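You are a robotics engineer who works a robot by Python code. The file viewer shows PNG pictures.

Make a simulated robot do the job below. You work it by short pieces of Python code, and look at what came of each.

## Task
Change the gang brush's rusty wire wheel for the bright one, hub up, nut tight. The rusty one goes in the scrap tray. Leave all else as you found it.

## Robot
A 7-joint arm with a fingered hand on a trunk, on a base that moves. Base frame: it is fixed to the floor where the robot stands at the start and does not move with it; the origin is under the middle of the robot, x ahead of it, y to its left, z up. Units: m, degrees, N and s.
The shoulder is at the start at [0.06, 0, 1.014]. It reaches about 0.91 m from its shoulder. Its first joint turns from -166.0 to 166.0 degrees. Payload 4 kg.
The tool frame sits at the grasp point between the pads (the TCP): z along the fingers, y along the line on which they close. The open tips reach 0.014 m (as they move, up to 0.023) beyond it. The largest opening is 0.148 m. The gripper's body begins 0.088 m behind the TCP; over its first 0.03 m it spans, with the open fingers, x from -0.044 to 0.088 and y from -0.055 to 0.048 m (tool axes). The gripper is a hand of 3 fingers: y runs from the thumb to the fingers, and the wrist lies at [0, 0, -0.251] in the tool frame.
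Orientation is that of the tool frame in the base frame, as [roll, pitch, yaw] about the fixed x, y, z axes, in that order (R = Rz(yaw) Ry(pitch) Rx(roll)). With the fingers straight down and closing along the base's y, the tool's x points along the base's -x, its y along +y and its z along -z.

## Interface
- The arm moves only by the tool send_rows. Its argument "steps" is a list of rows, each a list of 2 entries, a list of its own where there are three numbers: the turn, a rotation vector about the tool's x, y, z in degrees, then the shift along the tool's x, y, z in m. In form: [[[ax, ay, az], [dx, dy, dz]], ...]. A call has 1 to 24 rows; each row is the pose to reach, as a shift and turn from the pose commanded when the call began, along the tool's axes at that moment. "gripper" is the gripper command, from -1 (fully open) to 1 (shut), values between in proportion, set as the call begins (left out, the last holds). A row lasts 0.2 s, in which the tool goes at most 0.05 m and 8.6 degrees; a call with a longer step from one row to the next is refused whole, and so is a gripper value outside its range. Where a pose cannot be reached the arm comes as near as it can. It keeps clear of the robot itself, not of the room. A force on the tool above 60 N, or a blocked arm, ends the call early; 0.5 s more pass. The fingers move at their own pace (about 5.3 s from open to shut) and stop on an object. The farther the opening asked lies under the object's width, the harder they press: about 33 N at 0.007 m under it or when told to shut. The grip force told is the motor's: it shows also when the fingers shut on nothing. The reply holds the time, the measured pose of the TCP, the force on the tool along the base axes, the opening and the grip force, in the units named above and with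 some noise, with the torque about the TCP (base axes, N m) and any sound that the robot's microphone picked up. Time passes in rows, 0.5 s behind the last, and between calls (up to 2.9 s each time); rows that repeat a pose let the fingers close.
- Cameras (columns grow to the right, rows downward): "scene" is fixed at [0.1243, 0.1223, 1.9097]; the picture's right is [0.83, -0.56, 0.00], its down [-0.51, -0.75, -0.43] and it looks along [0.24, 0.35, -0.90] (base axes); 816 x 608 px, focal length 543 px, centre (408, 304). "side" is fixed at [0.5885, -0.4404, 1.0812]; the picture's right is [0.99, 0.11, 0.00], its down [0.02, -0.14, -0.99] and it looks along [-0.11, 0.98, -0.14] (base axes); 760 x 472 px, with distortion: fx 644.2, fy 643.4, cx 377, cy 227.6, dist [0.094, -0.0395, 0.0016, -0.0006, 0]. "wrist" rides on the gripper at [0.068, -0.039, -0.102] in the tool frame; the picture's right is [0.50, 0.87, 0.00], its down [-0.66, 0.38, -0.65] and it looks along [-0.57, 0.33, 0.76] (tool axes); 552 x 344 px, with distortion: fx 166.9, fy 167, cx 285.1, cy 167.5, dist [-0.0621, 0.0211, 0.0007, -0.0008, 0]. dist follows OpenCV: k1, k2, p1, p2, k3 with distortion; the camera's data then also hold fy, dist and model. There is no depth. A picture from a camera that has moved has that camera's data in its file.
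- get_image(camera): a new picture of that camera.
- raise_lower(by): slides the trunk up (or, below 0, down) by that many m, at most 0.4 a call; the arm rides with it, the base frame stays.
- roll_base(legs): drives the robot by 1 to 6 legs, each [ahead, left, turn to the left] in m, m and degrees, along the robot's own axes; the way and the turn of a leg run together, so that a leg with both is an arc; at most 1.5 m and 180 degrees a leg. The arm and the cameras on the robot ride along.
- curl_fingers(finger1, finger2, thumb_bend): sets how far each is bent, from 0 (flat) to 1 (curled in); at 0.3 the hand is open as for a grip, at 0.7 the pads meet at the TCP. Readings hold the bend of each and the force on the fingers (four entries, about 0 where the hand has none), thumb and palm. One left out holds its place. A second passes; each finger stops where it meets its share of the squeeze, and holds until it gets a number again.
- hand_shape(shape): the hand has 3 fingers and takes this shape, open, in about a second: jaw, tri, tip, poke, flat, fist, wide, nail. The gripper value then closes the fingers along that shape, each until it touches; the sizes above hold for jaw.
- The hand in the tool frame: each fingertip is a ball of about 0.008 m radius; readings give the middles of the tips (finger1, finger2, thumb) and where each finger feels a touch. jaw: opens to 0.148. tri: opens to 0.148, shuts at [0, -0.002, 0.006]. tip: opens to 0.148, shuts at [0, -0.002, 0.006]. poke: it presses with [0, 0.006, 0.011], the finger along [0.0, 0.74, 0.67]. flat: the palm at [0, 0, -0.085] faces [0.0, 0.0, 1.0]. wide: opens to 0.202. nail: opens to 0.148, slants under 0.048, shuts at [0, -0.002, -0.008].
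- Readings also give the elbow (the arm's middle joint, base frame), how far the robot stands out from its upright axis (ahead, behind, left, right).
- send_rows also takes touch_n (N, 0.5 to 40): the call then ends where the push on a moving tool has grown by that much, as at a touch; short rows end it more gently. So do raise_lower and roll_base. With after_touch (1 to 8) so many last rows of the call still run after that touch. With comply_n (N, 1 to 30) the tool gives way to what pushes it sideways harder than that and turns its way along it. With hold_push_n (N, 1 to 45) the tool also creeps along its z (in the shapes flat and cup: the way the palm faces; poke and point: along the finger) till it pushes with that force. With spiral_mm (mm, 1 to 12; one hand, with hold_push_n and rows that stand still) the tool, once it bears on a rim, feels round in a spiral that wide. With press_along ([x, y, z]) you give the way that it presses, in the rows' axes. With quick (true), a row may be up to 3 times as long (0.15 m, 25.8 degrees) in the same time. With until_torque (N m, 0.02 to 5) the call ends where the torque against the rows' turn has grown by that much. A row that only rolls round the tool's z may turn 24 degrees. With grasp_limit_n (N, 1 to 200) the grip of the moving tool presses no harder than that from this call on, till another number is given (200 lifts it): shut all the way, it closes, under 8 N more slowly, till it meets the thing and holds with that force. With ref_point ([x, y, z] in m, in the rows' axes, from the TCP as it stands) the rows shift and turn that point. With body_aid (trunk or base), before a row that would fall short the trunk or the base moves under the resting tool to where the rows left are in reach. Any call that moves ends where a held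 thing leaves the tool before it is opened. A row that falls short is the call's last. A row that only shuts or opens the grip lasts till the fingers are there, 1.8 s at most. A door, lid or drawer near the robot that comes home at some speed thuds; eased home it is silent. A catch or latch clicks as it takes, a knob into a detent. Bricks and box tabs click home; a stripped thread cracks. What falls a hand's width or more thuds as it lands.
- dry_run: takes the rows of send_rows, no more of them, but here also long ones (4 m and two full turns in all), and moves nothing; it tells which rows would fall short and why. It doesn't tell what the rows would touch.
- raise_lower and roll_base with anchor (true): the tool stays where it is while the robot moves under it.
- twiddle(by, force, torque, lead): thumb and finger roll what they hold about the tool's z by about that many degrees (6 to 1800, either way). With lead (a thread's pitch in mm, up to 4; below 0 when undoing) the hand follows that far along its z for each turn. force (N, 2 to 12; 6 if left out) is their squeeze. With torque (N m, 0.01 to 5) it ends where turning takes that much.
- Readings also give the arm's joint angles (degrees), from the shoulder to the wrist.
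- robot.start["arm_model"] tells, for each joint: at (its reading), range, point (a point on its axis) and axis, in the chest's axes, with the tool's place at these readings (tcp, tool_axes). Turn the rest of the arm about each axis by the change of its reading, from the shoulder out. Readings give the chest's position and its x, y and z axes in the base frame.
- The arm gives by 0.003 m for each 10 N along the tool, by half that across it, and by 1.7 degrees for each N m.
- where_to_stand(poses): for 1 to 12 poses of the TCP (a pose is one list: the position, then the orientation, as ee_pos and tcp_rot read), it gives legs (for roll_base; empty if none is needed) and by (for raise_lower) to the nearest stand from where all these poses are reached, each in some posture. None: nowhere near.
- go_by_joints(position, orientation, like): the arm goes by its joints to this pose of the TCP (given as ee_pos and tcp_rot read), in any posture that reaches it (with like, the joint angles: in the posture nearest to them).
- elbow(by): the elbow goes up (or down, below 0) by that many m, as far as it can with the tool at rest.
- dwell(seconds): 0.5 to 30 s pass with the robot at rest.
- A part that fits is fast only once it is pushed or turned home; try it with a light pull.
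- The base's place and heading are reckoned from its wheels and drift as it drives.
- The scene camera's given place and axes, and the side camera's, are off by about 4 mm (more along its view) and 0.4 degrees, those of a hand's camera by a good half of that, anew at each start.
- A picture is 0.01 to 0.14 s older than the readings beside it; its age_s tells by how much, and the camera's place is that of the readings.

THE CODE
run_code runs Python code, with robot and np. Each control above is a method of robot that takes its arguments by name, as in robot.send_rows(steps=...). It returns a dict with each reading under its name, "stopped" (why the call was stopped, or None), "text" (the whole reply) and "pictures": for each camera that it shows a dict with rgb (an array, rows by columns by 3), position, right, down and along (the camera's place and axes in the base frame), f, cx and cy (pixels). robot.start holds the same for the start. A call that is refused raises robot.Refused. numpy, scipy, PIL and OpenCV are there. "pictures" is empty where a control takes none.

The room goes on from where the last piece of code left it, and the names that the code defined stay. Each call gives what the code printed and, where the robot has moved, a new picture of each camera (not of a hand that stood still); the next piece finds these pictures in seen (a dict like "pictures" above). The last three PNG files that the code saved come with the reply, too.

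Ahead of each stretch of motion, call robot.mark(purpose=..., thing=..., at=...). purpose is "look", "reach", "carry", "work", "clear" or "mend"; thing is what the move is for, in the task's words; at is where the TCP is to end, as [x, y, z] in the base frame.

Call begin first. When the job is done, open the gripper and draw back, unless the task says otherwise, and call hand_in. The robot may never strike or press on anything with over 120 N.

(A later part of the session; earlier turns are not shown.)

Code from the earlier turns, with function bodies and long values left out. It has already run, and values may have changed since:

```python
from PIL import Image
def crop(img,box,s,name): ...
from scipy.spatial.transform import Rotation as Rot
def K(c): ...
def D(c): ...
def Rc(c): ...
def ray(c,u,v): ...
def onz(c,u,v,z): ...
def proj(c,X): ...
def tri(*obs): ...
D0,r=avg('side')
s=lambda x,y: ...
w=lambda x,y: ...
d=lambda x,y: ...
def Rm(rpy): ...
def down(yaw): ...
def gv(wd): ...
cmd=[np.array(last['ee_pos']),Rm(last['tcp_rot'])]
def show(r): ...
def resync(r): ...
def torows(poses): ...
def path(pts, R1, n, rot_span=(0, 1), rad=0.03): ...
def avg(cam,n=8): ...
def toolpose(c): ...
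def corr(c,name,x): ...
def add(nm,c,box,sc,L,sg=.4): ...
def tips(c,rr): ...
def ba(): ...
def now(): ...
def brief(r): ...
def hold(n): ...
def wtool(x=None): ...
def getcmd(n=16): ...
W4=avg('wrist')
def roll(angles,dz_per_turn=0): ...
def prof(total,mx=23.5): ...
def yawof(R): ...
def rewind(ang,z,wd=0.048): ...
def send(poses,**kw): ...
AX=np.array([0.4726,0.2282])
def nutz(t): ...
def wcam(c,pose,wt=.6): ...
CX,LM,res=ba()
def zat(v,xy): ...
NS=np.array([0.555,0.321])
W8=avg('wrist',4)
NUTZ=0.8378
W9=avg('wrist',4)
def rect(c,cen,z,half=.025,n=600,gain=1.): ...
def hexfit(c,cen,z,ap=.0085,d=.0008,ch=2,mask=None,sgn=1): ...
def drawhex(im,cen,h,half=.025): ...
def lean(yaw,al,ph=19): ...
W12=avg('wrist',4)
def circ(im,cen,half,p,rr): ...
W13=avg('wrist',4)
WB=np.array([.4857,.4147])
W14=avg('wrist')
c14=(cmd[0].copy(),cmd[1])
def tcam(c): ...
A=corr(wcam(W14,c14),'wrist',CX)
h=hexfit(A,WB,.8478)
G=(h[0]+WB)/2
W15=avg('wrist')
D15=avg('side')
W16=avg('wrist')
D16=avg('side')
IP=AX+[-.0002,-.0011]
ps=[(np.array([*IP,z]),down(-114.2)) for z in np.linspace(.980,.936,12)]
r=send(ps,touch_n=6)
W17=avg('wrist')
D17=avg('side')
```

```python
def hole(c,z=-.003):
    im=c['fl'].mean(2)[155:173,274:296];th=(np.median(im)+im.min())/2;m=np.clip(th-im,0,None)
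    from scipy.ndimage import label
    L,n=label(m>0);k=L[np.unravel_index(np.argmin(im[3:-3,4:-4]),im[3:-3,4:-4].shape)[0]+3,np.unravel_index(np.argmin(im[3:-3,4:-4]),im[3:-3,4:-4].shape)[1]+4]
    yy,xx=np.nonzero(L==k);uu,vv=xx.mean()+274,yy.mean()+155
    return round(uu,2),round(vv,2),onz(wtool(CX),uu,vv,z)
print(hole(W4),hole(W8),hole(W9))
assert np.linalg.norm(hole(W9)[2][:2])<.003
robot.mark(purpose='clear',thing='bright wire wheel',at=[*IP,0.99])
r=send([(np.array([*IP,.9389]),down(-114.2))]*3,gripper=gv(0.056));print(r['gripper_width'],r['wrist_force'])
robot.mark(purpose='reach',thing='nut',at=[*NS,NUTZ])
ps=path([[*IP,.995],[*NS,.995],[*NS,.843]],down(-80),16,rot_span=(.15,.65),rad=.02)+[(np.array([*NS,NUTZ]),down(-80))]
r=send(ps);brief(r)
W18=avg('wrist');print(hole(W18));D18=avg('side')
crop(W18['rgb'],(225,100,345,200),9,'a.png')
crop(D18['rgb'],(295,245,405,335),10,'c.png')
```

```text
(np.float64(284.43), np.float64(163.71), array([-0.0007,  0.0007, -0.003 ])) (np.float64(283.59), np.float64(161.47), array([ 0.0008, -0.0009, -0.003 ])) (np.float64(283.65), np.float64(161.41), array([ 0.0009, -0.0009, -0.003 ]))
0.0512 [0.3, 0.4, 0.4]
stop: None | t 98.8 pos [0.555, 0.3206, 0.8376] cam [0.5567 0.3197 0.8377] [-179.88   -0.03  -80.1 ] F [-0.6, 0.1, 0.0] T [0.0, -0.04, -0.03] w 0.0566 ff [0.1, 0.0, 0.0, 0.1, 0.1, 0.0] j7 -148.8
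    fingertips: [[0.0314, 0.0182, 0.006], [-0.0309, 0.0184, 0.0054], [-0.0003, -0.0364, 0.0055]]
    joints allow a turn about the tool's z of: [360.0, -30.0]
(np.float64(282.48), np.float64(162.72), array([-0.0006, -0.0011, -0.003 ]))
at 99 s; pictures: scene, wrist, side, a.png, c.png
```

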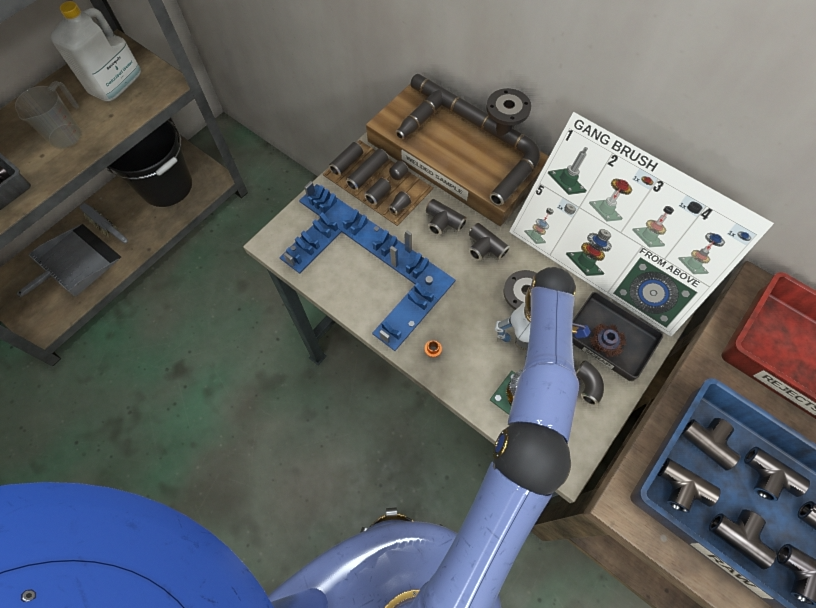

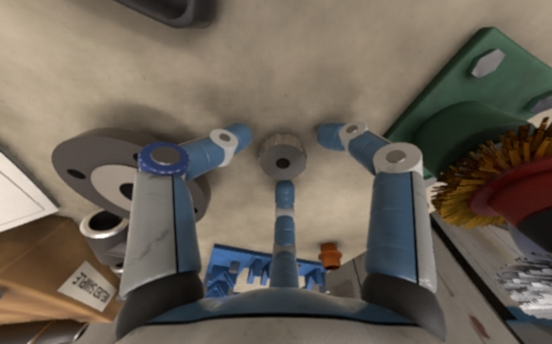

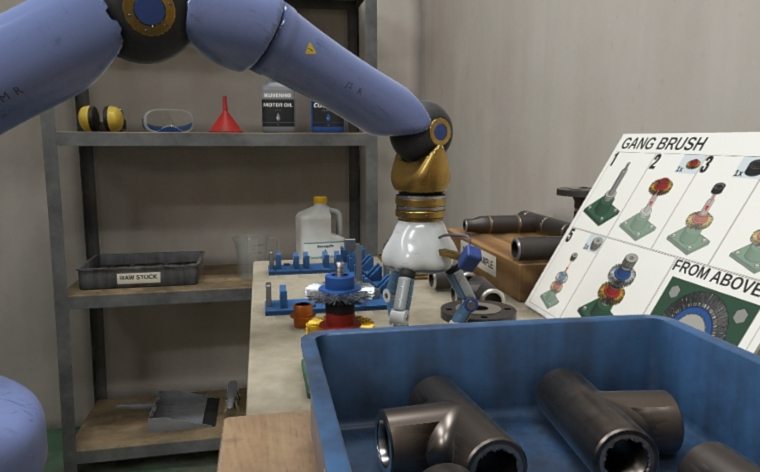

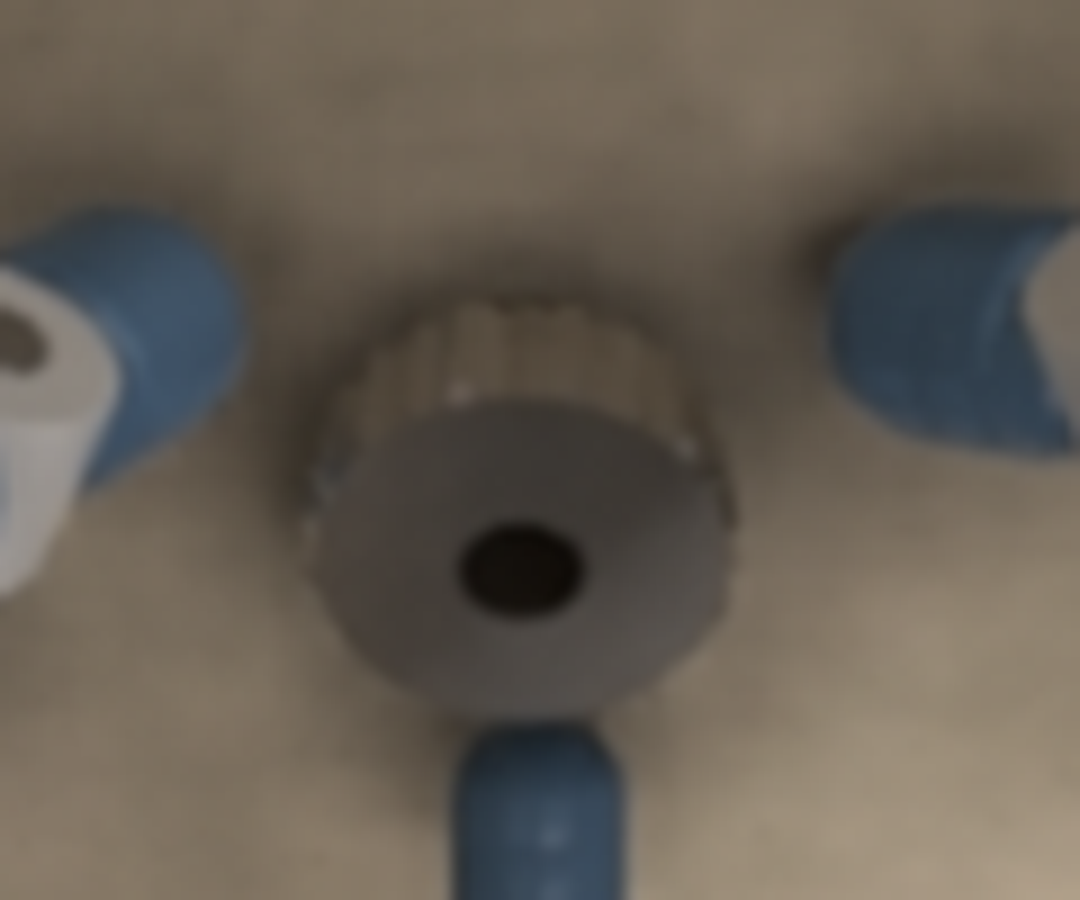

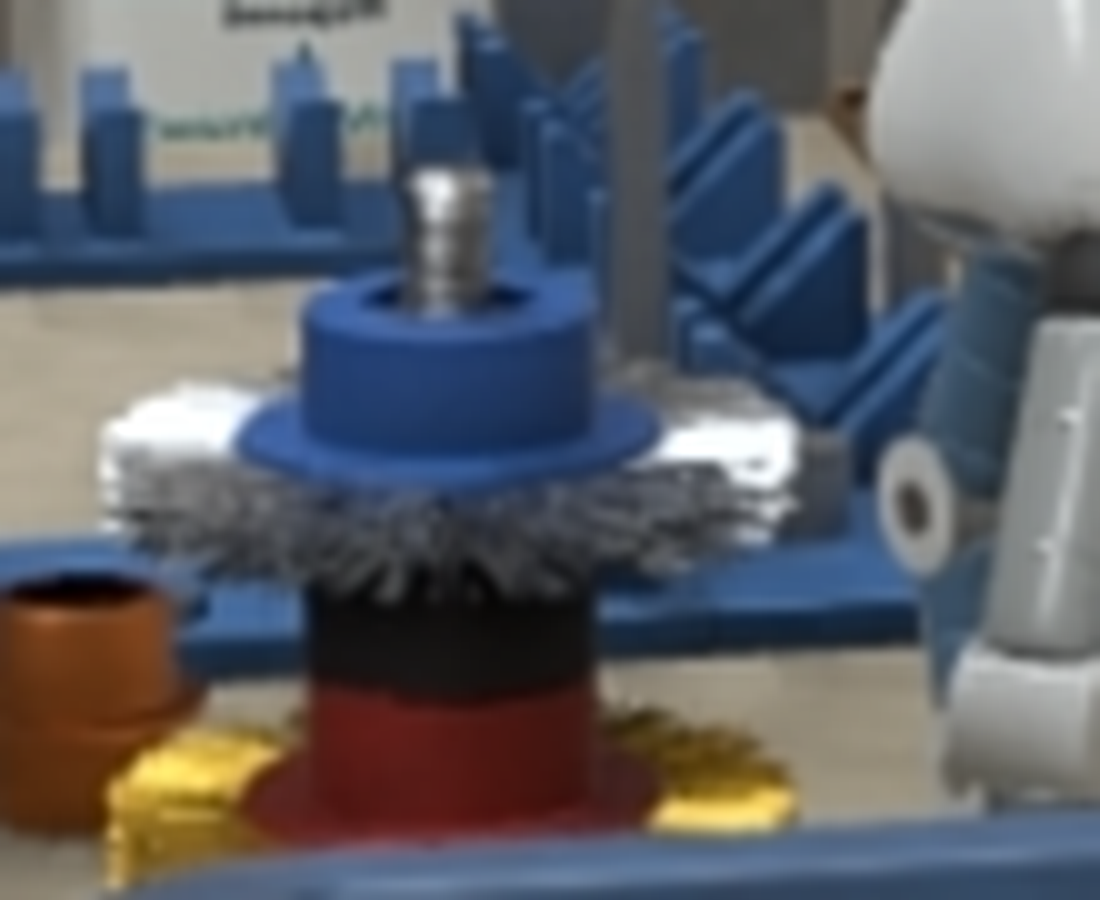

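```python
N2=NS+down(-80).apply([-.0004,-.0008,0])[:2]
r=send([(np.array([*N2,NUTZ]),down(-80))]*6,gripper=1,grasp_limit_n=16);brief(r)
W19=avg('wrist',4);print(hole(W19))
assert min(r['finger forces'][i] for i in (0,1,4))>4
robot.mark(purpose='carry',thing='nut',at=[*AX,0.961])
ps=path([[*N2,.98],[*AX,1.0],[*AX,.974]],down(-80),16,rad=.025)
print(np.array([p for p,R in ps])[6:])
r=send(ps);brief(r);getcmd(24)
W20=avg('wrist');print(hole(W20));D20=avg('side')
crop(W20['rgb'],(225,90,345,190),9,'a.png')
crop(D20['rgb'],(295,215,395,305),11,'c.png')
```

```text
stop: None | t 101.4 pos [0.5554, 0.3212, 0.837] cam [0.5553 0.32   0.836 ] [-179.83   -0.02  -80.21] F [-0.5, 0.6, 0.1] T [0.03, -0.01, 0.02] w 0.0324 ff [13.7, 13.2, 0.0, 0.0, 13.6, 0.0] j7 -148.8
    mean force: [-0.24, -0.04, 0.12]
    fingertips: [[0.0187, 0.0113, 0.0045], [-0.0193, 0.0122, 0.0054], [0.0001, -0.0227, 0.0055]]
    touch: [[0.0153, 0.0077, 0.0046], [-0.0154, 0.0099, 0.0047], [-0.001, -0.0183, 0.0052]]
    joints allow a turn about the tool's z of: [360.0, -30.0]
(np.float64(283.26), np.float64(163.09), array([-0.0007, -0.0004, -0.003 ]))
[[0.5557 0.3215 0.9528]
 [0.5497 0.3148 0.9732]
 [0.536  0.2994 0.9835]
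 [0.5213 0.2828 0.9883]
 [0.5071 0.267  0.9917]
 [0.4941 0.2524 0.9948]
 [0.4825 0.2394 0.997 ]
 [0.4736 0.2293 0.9924]
 [0.4726 0.2282 0.9814]
 [0.4726 0.2282 0.974 ]]
stop: None | t 105.2 pos [0.472, 0.2272, 0.9744] cam [0.4724 0.2268 0.9741] [-179.98   -0.01  -80.32] F [1.5, -0.3, -1.3] T [0.0, -0.02, -0.03] w 0.0324 ff [12.8, 13.6, 0.0, 0.0, 14.3, 0.0] j7 -155.0
    fingertips: [[0.0187, 0.0113, 0.0045], [-0.0205, 0.0103, 0.0047], [0.0001, -0.0227, 0.0055]]
    touch: [[0.0142, 0.0076, 0.0051], [-0.0148, 0.009, 0.0048], [-0.0008, -0.0178, 0.0048]]
    joints allow a turn about the tool's z of: [360.0, -20.0]
cmd [0.4725 0.2281 0.9739] [-179.96   -0.05  -80.01] n 21 rms 0.00027
(np.float64(282.96), np.float64(162.9), array([-0.0006, -0.0007, -0.003 ]))
at 105 s; pictures: scene, wrist, side, a.png, c.png
```

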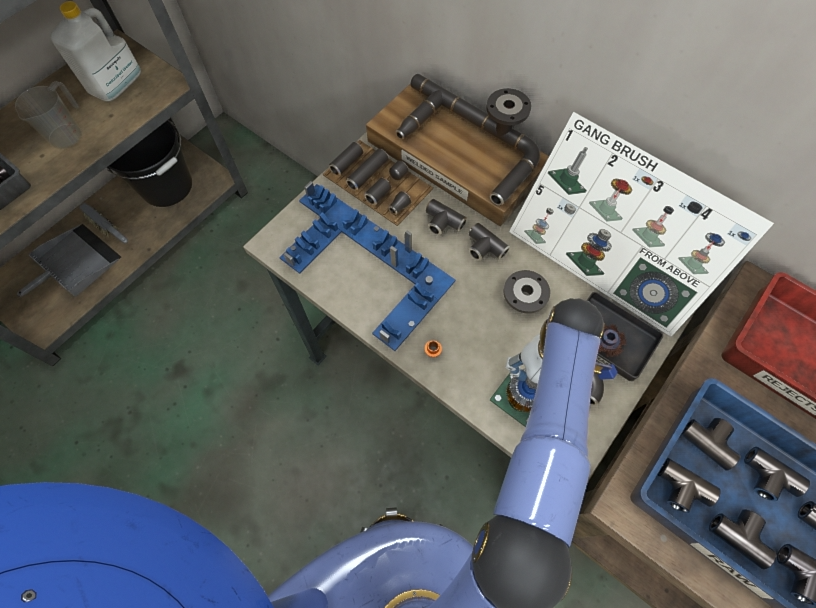

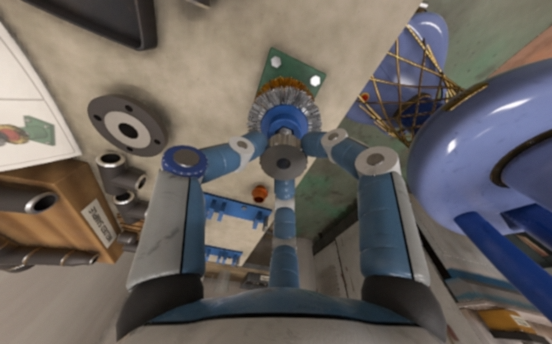

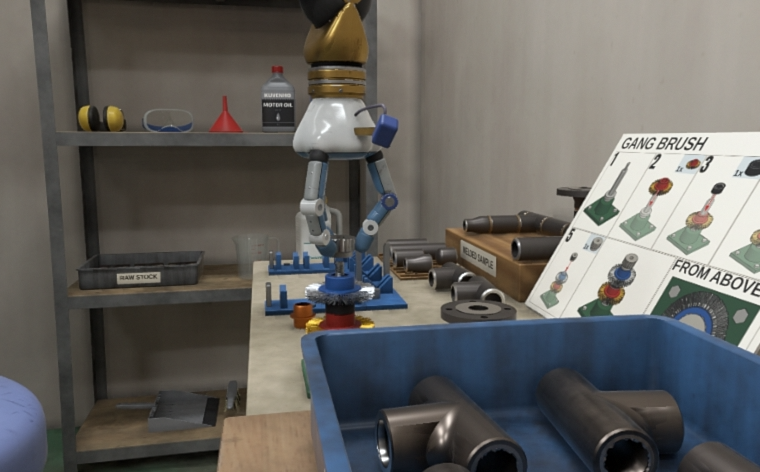

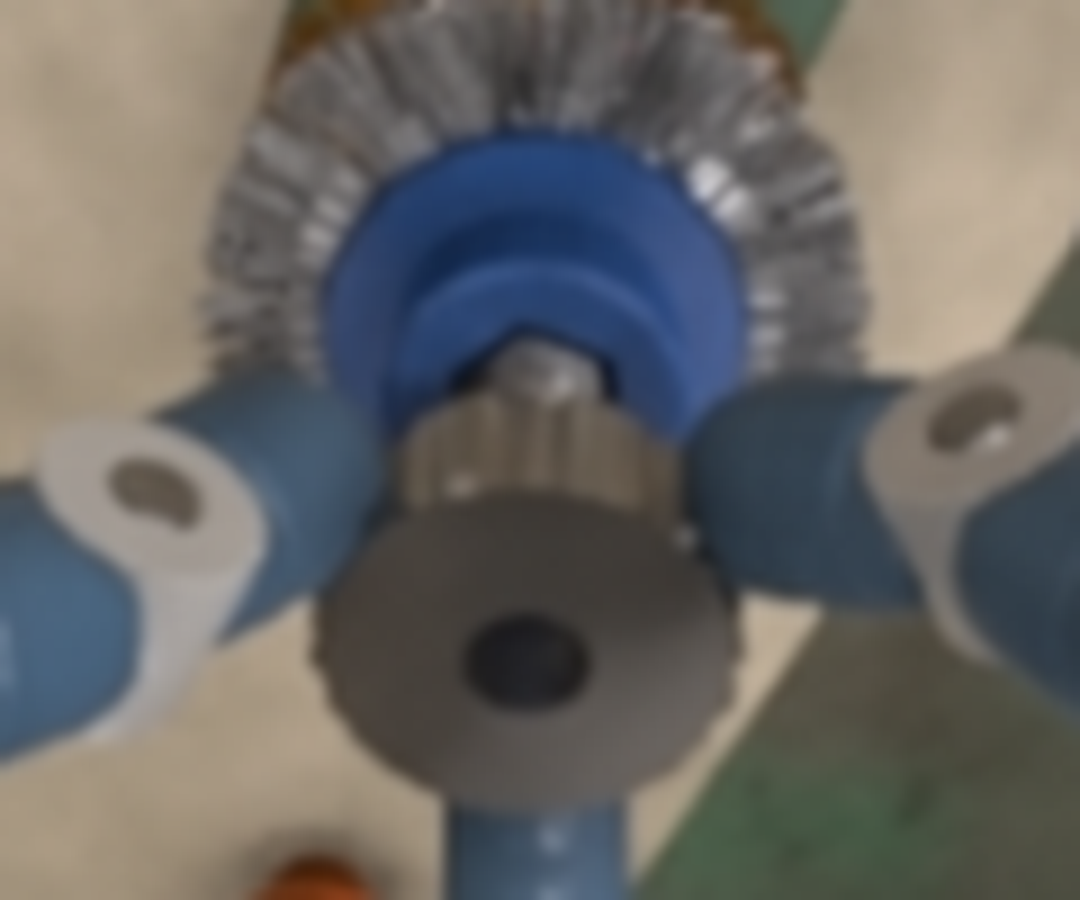

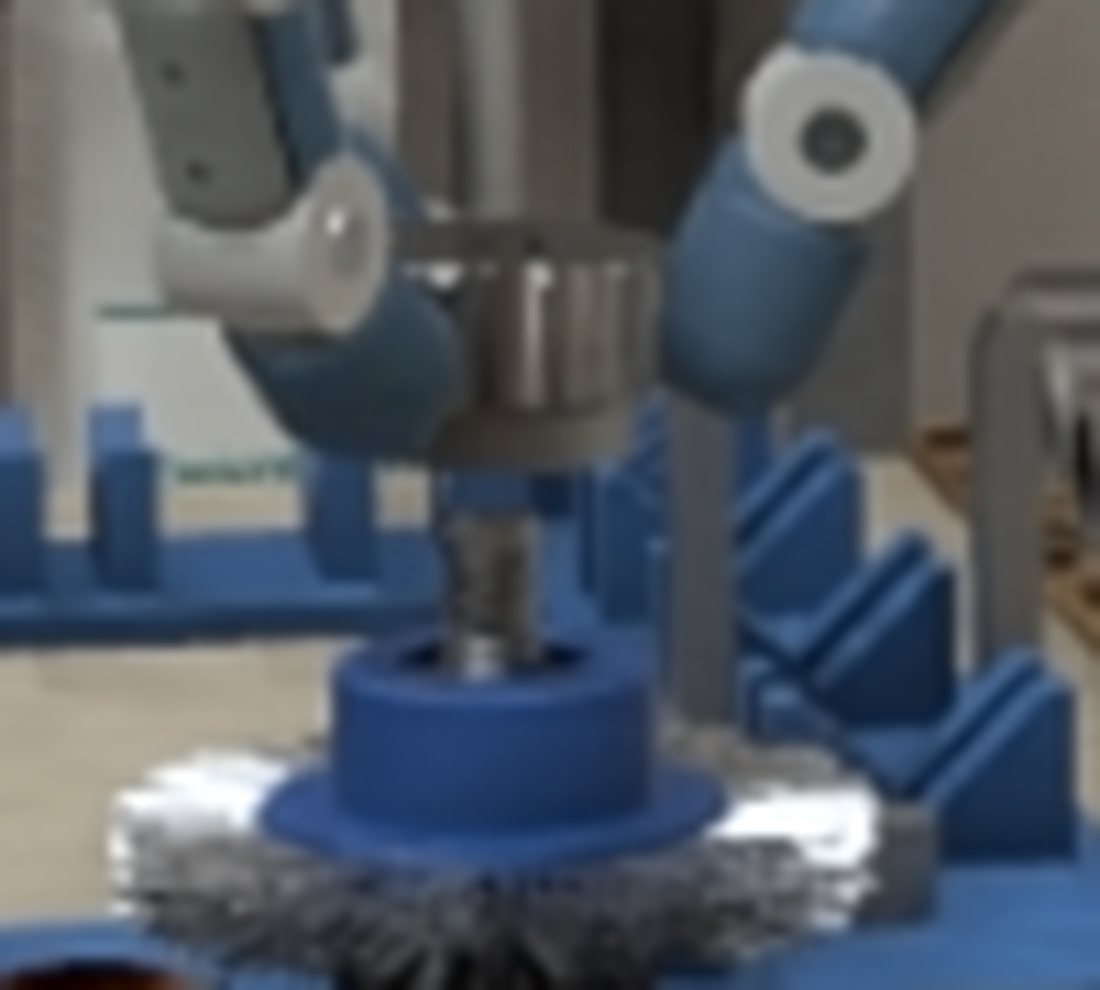

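```python
NP=AX+[-.0005,-.0005]
ps=[(np.array([*NP,z]),down(-80)) for z in np.linspace(.972,.957,7)]
r=send(ps,touch_n=4);brief(r);getcmd(20)
W21=avg('wrist');print(hole(W21));D21=avg('side')
crop(D21['rgb'],(280,205,410,335),8,'c.png')
```

```text
stop: stopped in row 7: the force on the tool changed by as much as was asked; the commanded pose now lies on the row's line, as far along as the tool got | t 107.4 pos [0.4721, 0.2274, 0.9595] cam [0.4723 0.2281 0.9589] [-179.72   -0.    -80.16] F [0.9, 2.3, -0.2] T [0.02, -0.07, 0.0] w 0.0328 ff [12.9, 13.9, 0.0, 0.0, 16.2, 0.0] j7 -154.8
    fingertips: [[0.0187, 0.0113, 0.0045], [-0.0205, 0.0103, 0.0047], [0.0001, -0.0227, 0.0055]]
    touch: [[0.0149, 0.0078, 0.0051], [-0.0156, 0.0093, 0.0052], [-0.0001, -0.0181, 0.0047]]
    joints allow a turn about the tool's z of: [360.0, -20.0]
    stopped in row 7: the force on the tool changed by as much as was asked; the commanded pose now lies on the row's line, as far along as the tool got
cmd [0.472  0.2277 0.9589] [-179.99   -0.05  -80.02] n 17 rms 0.00026
(np.float64(283.01), np.float64(162.67), array([-0.0004, -0.0007, -0.003 ]))
at 107 s; pictures: scene, wrist, side, c.png
```

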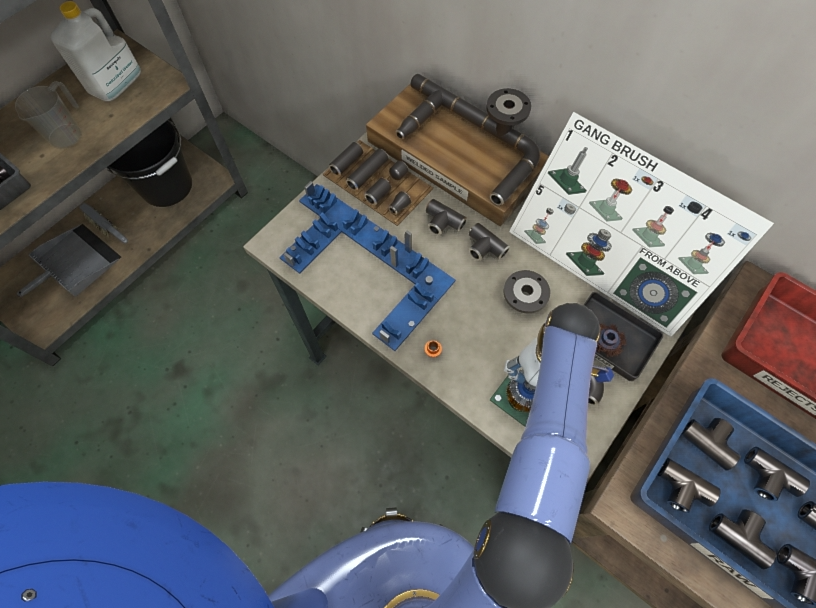

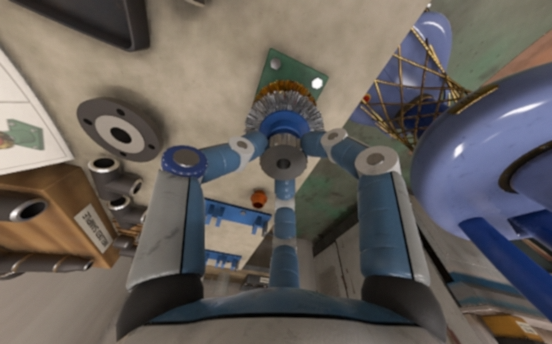

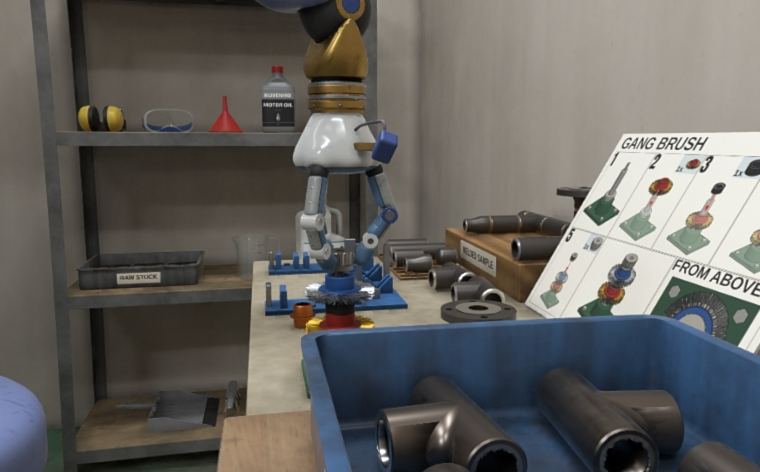

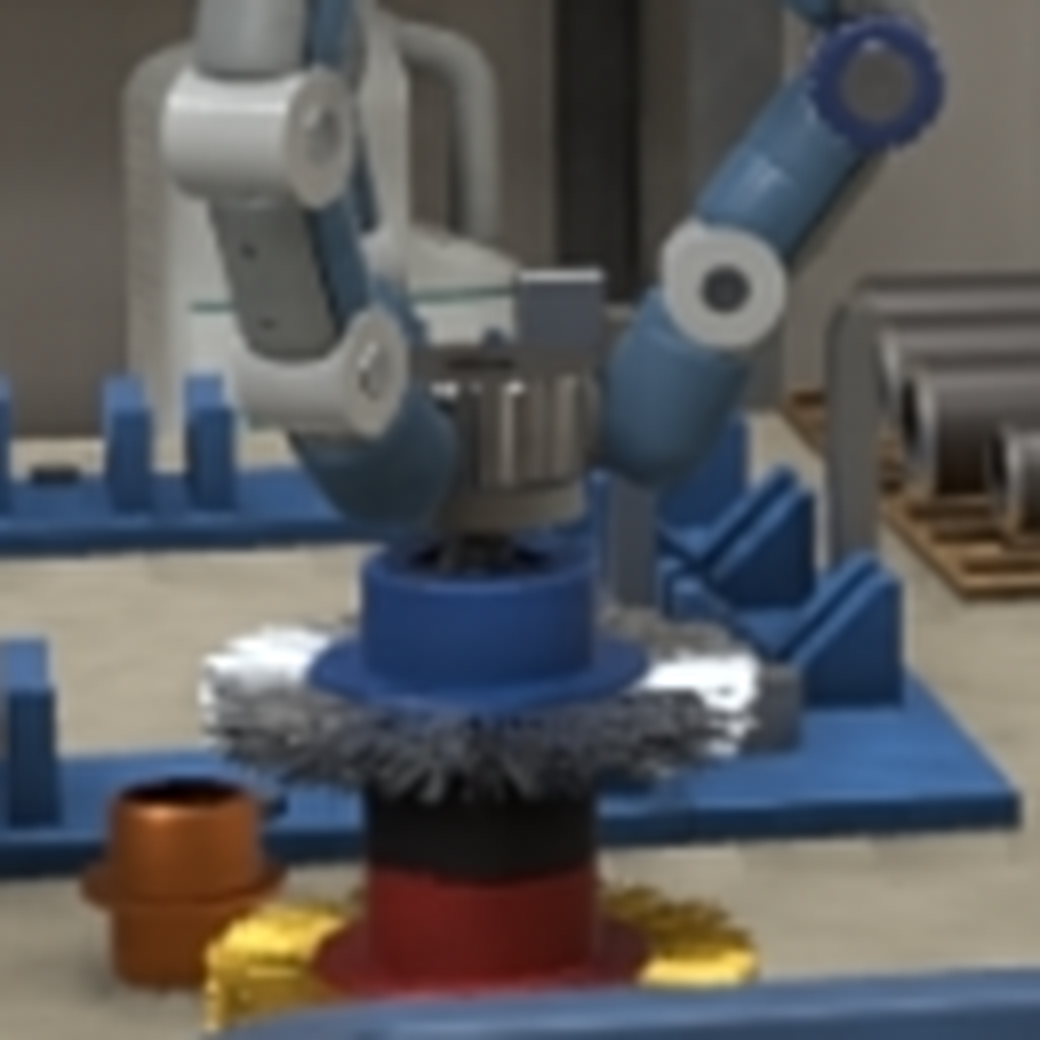

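```python
robot.mark(purpose='work',thing='nut',at=[*AX,0.954])
off=np.array([-.0003,-.0004,0])
def stroke(z0,ang=310,off=np.zeros(3),lead=.0015,angs=None):
    R0=down(yawof(cmd[1]));out=[]
    for a in (angs if angs is not None else prof(ang)):
        R=R0*Rot.from_rotvec([0,0,a],degrees=True);out.append((np.array([*AX,z0-lead*a/360])-R.apply(off),R))
    return out
ps=stroke(.958,off=off,angs=[3,10]+[10+a for a in prof(300,20)]);ps+=[ps[-1]]*2
r=send(ps,until_torque=.3);brief(r)
D22=avg('side')
crop(D22['rgb'],(280,205,410,335),8,'c.png')
```

```text
stop: None | t 111.5 pos [0.4718, 0.2281, 0.9579] cam [0.4735 0.2287 0.9573] [-179.88    0.06  -30.43] F [0.0, 1.4, 3.2] T [0.03, -0.05, 0.04] w 0.0324 ff [13.6, 14.0, 0.1, 0.1, 15.8, 0.0] j7 135.0
    mean force: [-0.02, 0.65, 3.05]
    fingertips: [[0.0187, 0.0113, 0.0045], [-0.0205, 0.0103, 0.0047], [0.0001, -0.0227, 0.0055]]
    touch: [[0.0147, 0.0084, 0.0052], [-0.0152, 0.0078, 0.0051], [-0.0013, -0.0177, 0.0054]]
    joints allow a turn about the tool's z of: [70.0, -330.0]
at 112 s; pictures: scene, wrist, side, c.png
```

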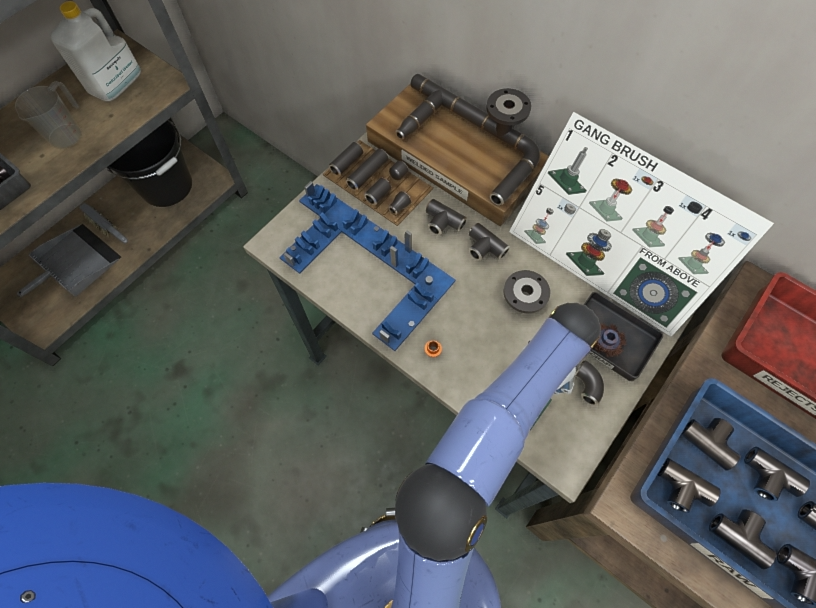

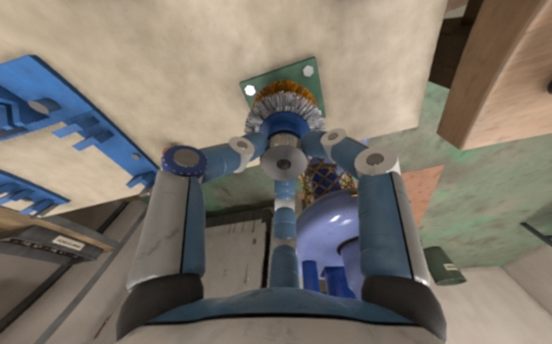

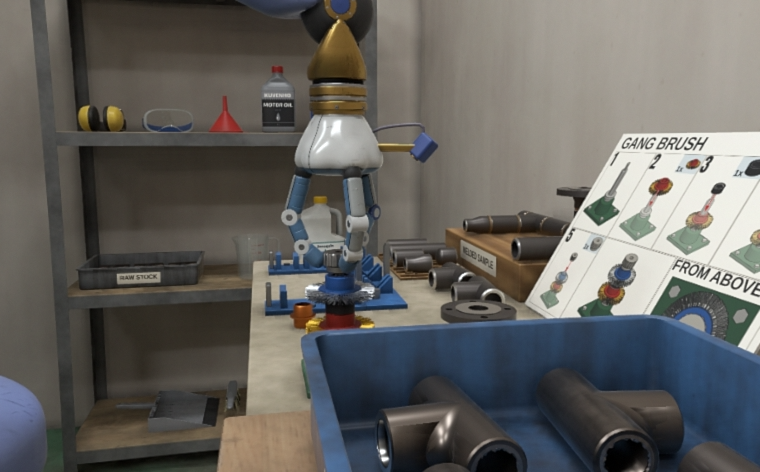

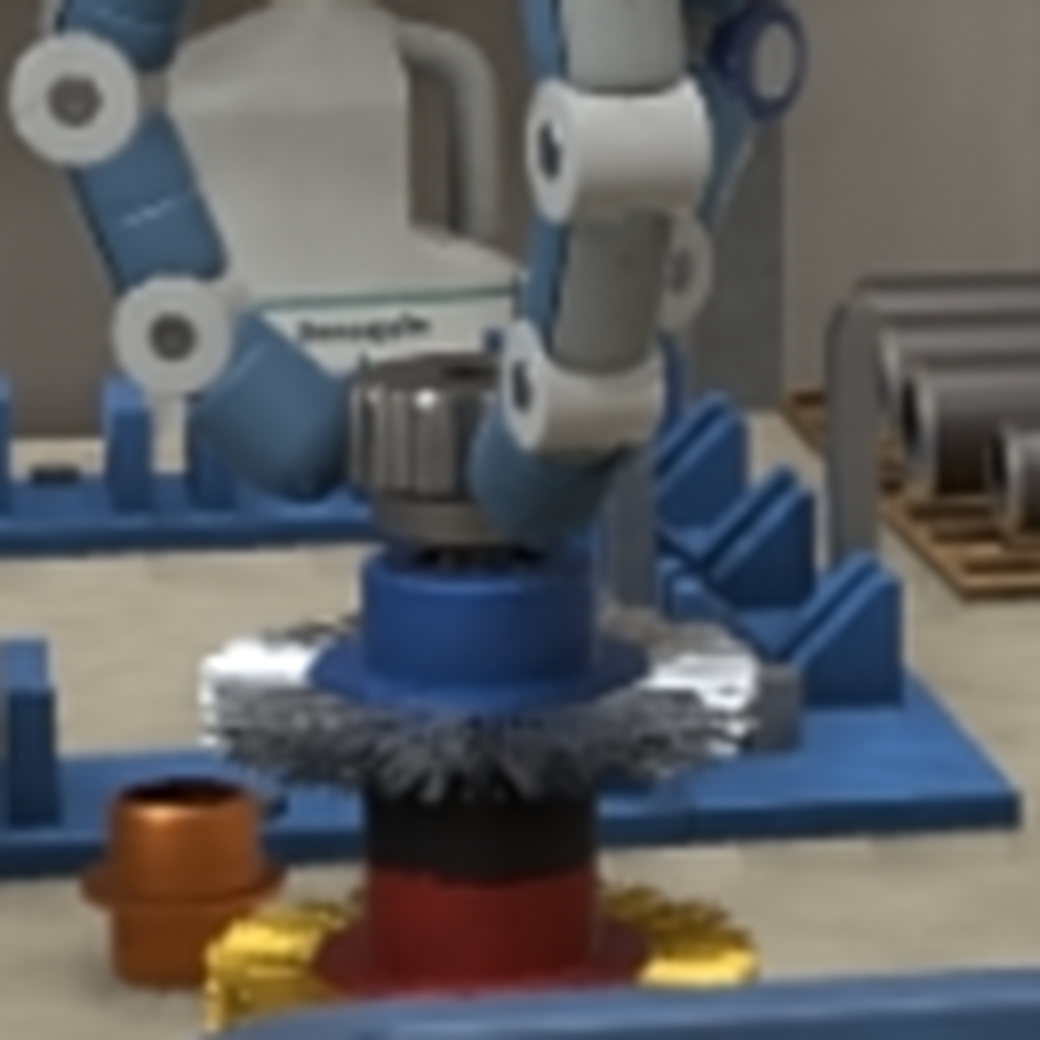

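```python
left=1130
for k in range(3):
    z=nutz(left)-.0002
    r=rewind(-310,z,0.046)
    r=send(hold(1),gripper=1,grasp_limit_n=16);print('grip',r['gripper_width'],r['touch'],r['mean force'])
    ps=stroke(z);r=send(ps,until_torque=.3);left-=310
    print(left,r['stopped'],r['ee_pos'],r['wrist_force'],r['ft_torque'],[l for l in r['text'].split('\n') if 'sound' in l or 'hear' in l])
    if r['stopped']: break
brief(r)
D23=avg('side')
crop(D23['rgb'],(280,205,410,335),8,'c.png')
```

```text
grip 0.031 [[0.0134, 0.0091, 0.0057], [-0.0161, 0.0091, 0.0063], [-0.0011, -0.0182, 0.0057]] [0.22, -0.02, 0.14]
820 None [0.4732, 0.2288, 0.9572] [2.4, 2.0, 0.1] [0.01, 0.0, 0.01] []
grip 0.0316 [[0.0151, 0.0073, 0.0047], [-0.0162, 0.009, 0.005], [0.0003, -0.0167, 0.0049]] [-0.04, 0.4, 0.22]
510 None [0.4736, 0.2273, 0.9563] [-0.3, 1.0, 0.8] [0.02, 0.03, 0.04] []
grip 0.0309 [[0.0157, 0.0076, 0.005], [-0.0146, 0.01, 0.0057], [-0.0015, -0.0167, 0.0057]] [0.12, 0.24, 0.12]
200 None [0.4719, 0.2284, 0.9555] [-0.3, -0.3, 1.0] [-0.02, 0.03, 0.05] []
stop: None | t 140.2 pos [0.4719, 0.2284, 0.9555] cam [0.4733 0.2283 0.9545] [-179.88    0.18  -29.93] F [-0.3, -0.3, 1.0] T [-0.02, 0.03, 0.05] w 0.0304 ff [13.8, 15.5, 0.1, 0.0, 13.2, 0.0] j7 134.5
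    fingertips: [[0.0189, 0.0118, 0.0055], [-0.0197, 0.011, 0.0068], [-0.0002, -0.0227, 0.0058]]
    touch: [[0.0149, 0.0088, 0.0056], [-0.0152, 0.0092, 0.0063], [-0.0015, -0.0171, 0.0053]]
    joints allow a turn about the tool's z of: [70.0, -330.0]
at 140 s; pictures: scene, wrist, side, c.png
```

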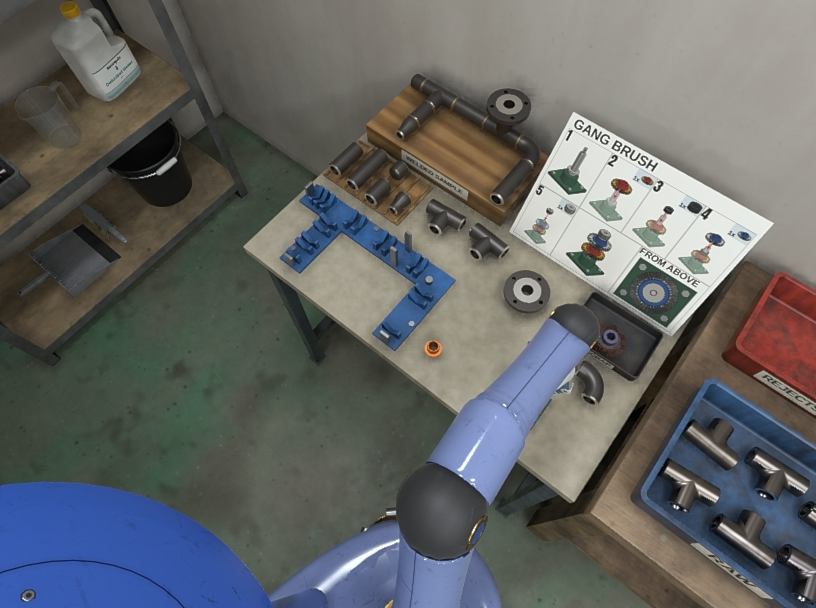

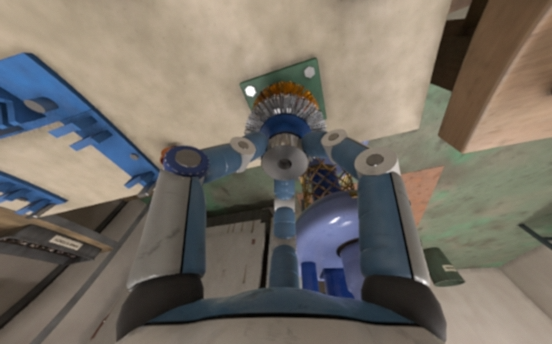

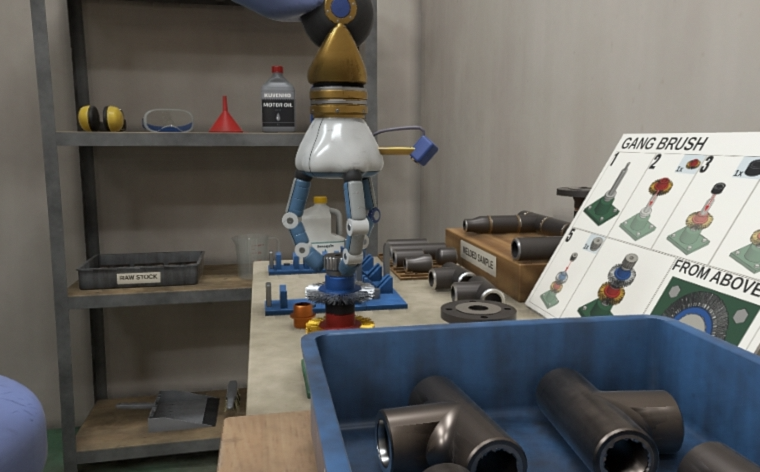

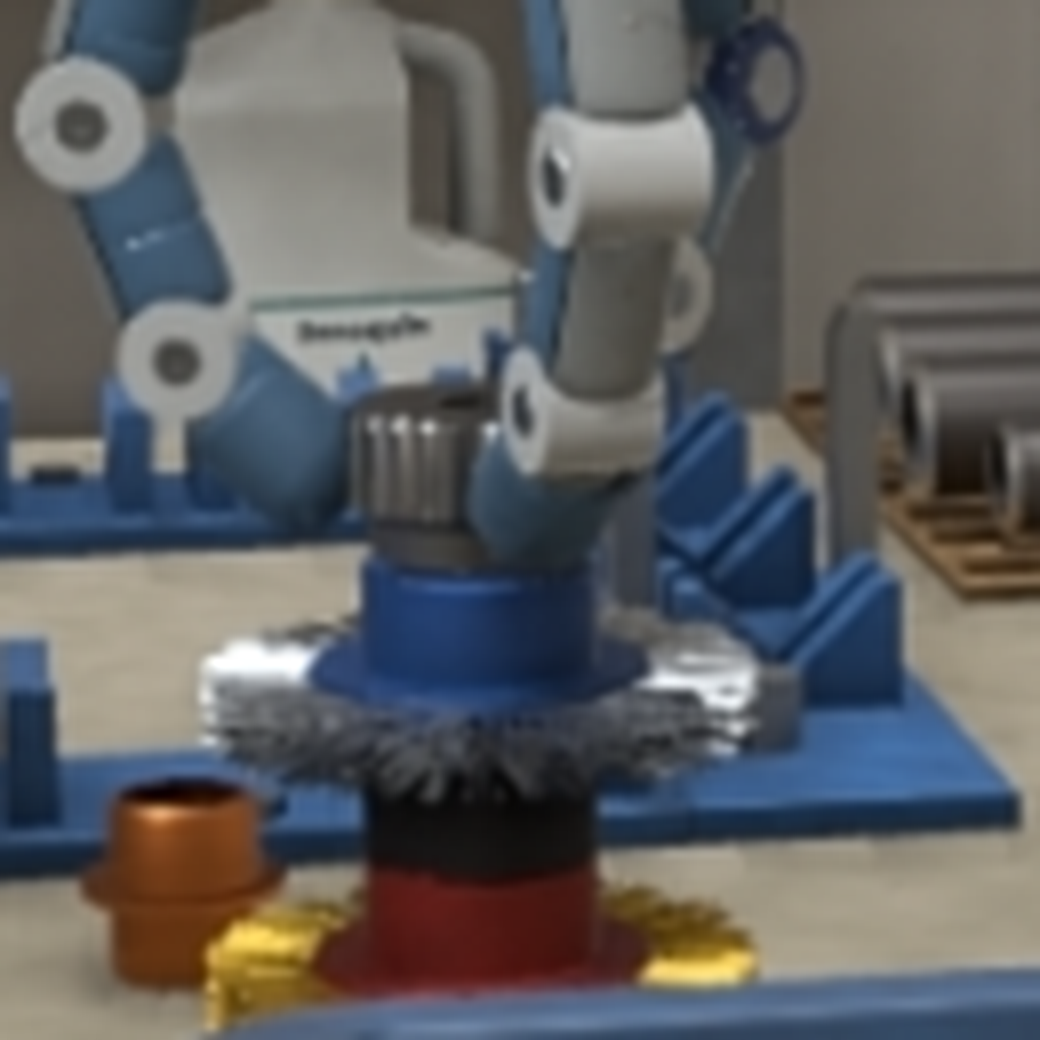

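```python
z=.9555
r=rewind(-290,z,0.046)
r=send(hold(1),gripper=1,grasp_limit_n=25);print('grip',r['gripper_width'],r['touch'],r['mean force'])
y0=yawof(cmd[1])
angs=list(np.cumsum([10,20,20,20,16,14,12]+[8]*17));print(angs[-1])
r=send(stroke(z,angs=angs),until_torque=.5);brief(r)
print('turned',(y0-r['tcp_rot'][2])%360);getcmd(20)
D24=avg('side')
crop(D24['rgb'],(280,205,410,335),8,'c.png')
```

```text
grip 0.0316 [[0.0164, 0.0085, 0.0041], [-0.0148, 0.0092, 0.0049], [0.0001, -0.0176, 0.005]] [-0.01, -0.23, 0.15]
248
stop: stopped in row 21: the torque grew by the amount asked; the commanded pose is now the measured one | t 151.6 pos [0.4706, 0.2283, 0.9546] cam [0.4709 0.229  0.9544] [-179.64    0.05   45.68] F [-1.5, -0.5, -0.9] T [0.04, -0.07, 0.48] w 0.0317 ff [27.2, 23.7, 0.0, 0.0, 26.5, 0.1] j7 65.1
    fingertips: [[0.0218, 0.0087, 0.0058], [-0.0154, 0.014, 0.0052], [0.0002, -0.0206, 0.0047]]
    touch: [[0.0181, 0.007, 0.0053], [-0.0132, 0.0111, 0.0049], [0.001, -0.0176, 0.0053]]
    joints allow a turn about the tool's z of: [140.0, -290.0]
    stopped in row 21: the torque grew by the amount asked; the commanded pose is now the measured one
turned 214.38046444035888
cmd [0.4709 0.2277 0.9536] [-179.86    0.24   45.06] n 20 rms 0.00026
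at 152 s; pictures: scene, wrist, side, c.png
```

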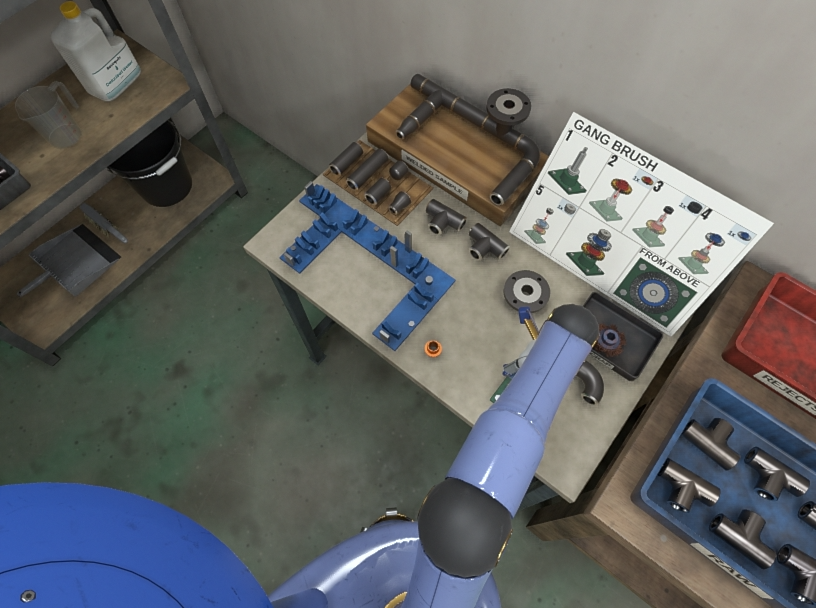

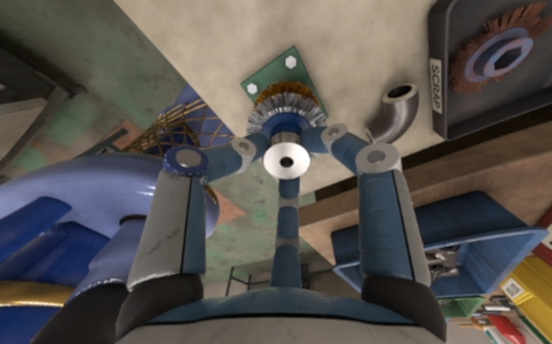

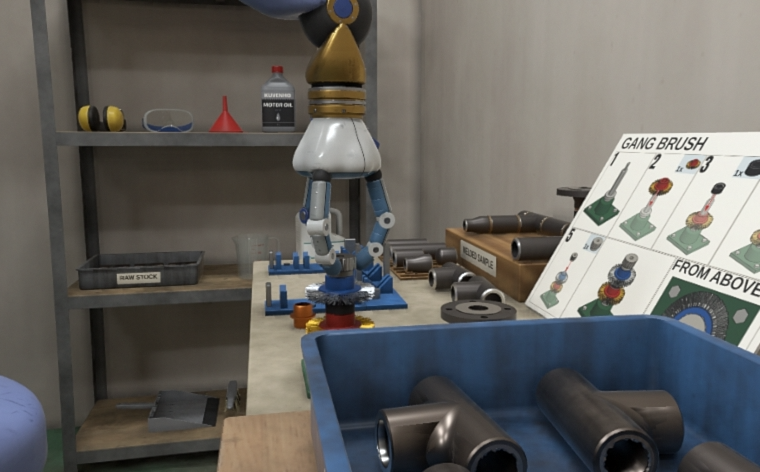

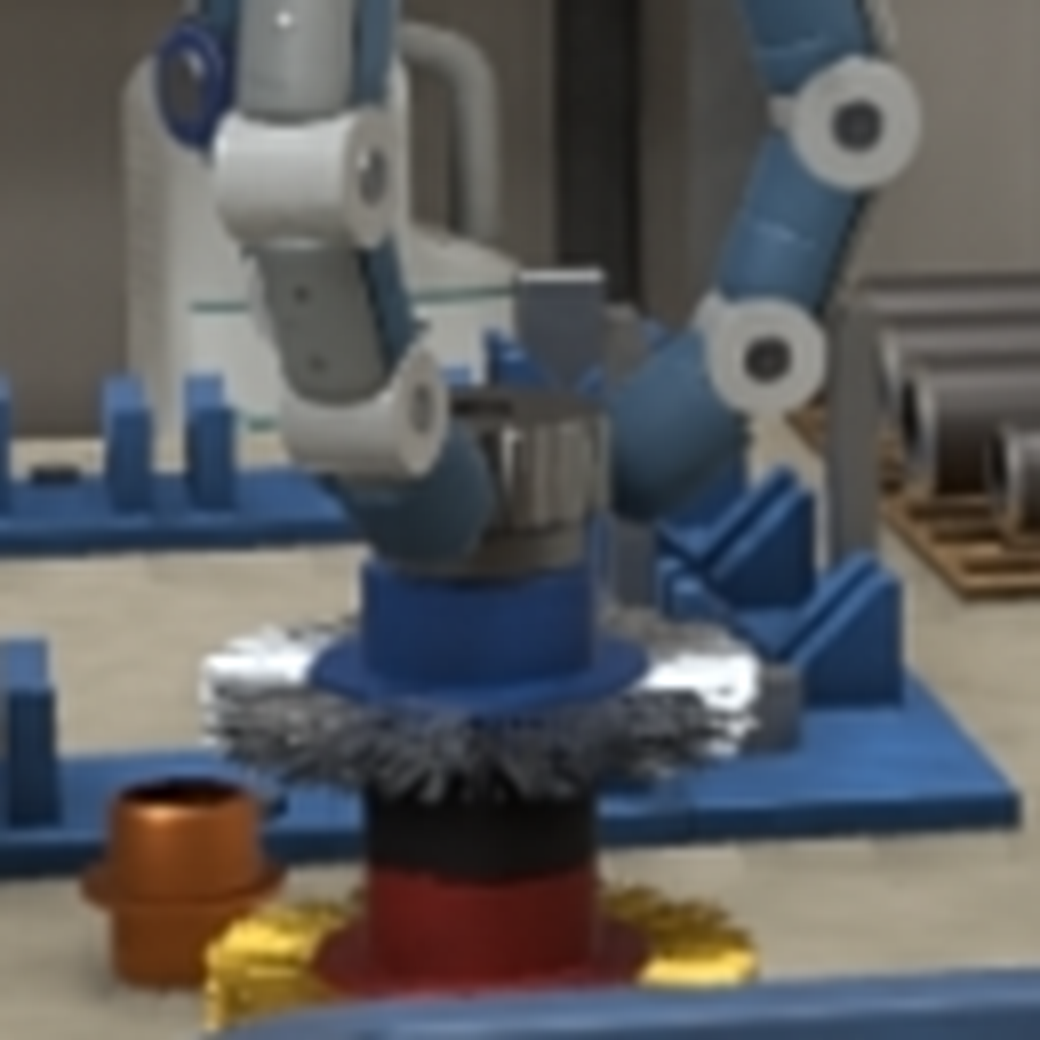

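```python
y1=yawof(cmd[1]);p0=cmd[0].copy()
ps=[(p0+(np.array([*AX,.9543])-p0)*.5*min(1,a/4),down(y1-a)) for a in np.arange(2,15,2)]
r=send(ps,until_torque=.27);brief(r);print('more',y1-r['tcp_rot'][2]);getcmd(20)
D25=avg('side')
b=(320,248,362,286)
Image.fromarray(np.hstack([np.array(Image.fromarray(c['rgb']).crop(b).resize((42*14,38*14),Image.LANCZOS)) for c in (D0,D24,D25)])).save('c.png')
```

```text
stop: None | t 153.9 pos [0.472, 0.2363, 0.9549] cam [0.4721 0.2378 0.954 ] [-179.54   -0.09   31.26] F [1.8, 21.7, 1.5] T [0.04, 0.06, 0.02] w 0.0241 ff [18.9, 25.9, 0.1, 0.0, 30.3, 0.0] j7 78.8
    fingertips: [[0.0177, 0.0068, 0.0046], [-0.0095, -0.0155, -0.0056], [0.0001, -0.0149, 0.0027]]
    touch: [[0.0137, 0.0072, 0.0048], [-0.007, -0.0131, -0.0002], [-0.0023, -0.0124, 0.0021]]
    joints allow a turn about the tool's z of: [130.0, -270.0]
more 13.56148678140054
cmd [0.4718 0.228  0.954 ] [-179.87    0.     31.  ] n 19 rms 0.00029
at 154 s; pictures: scene, wrist, side, c.png
```

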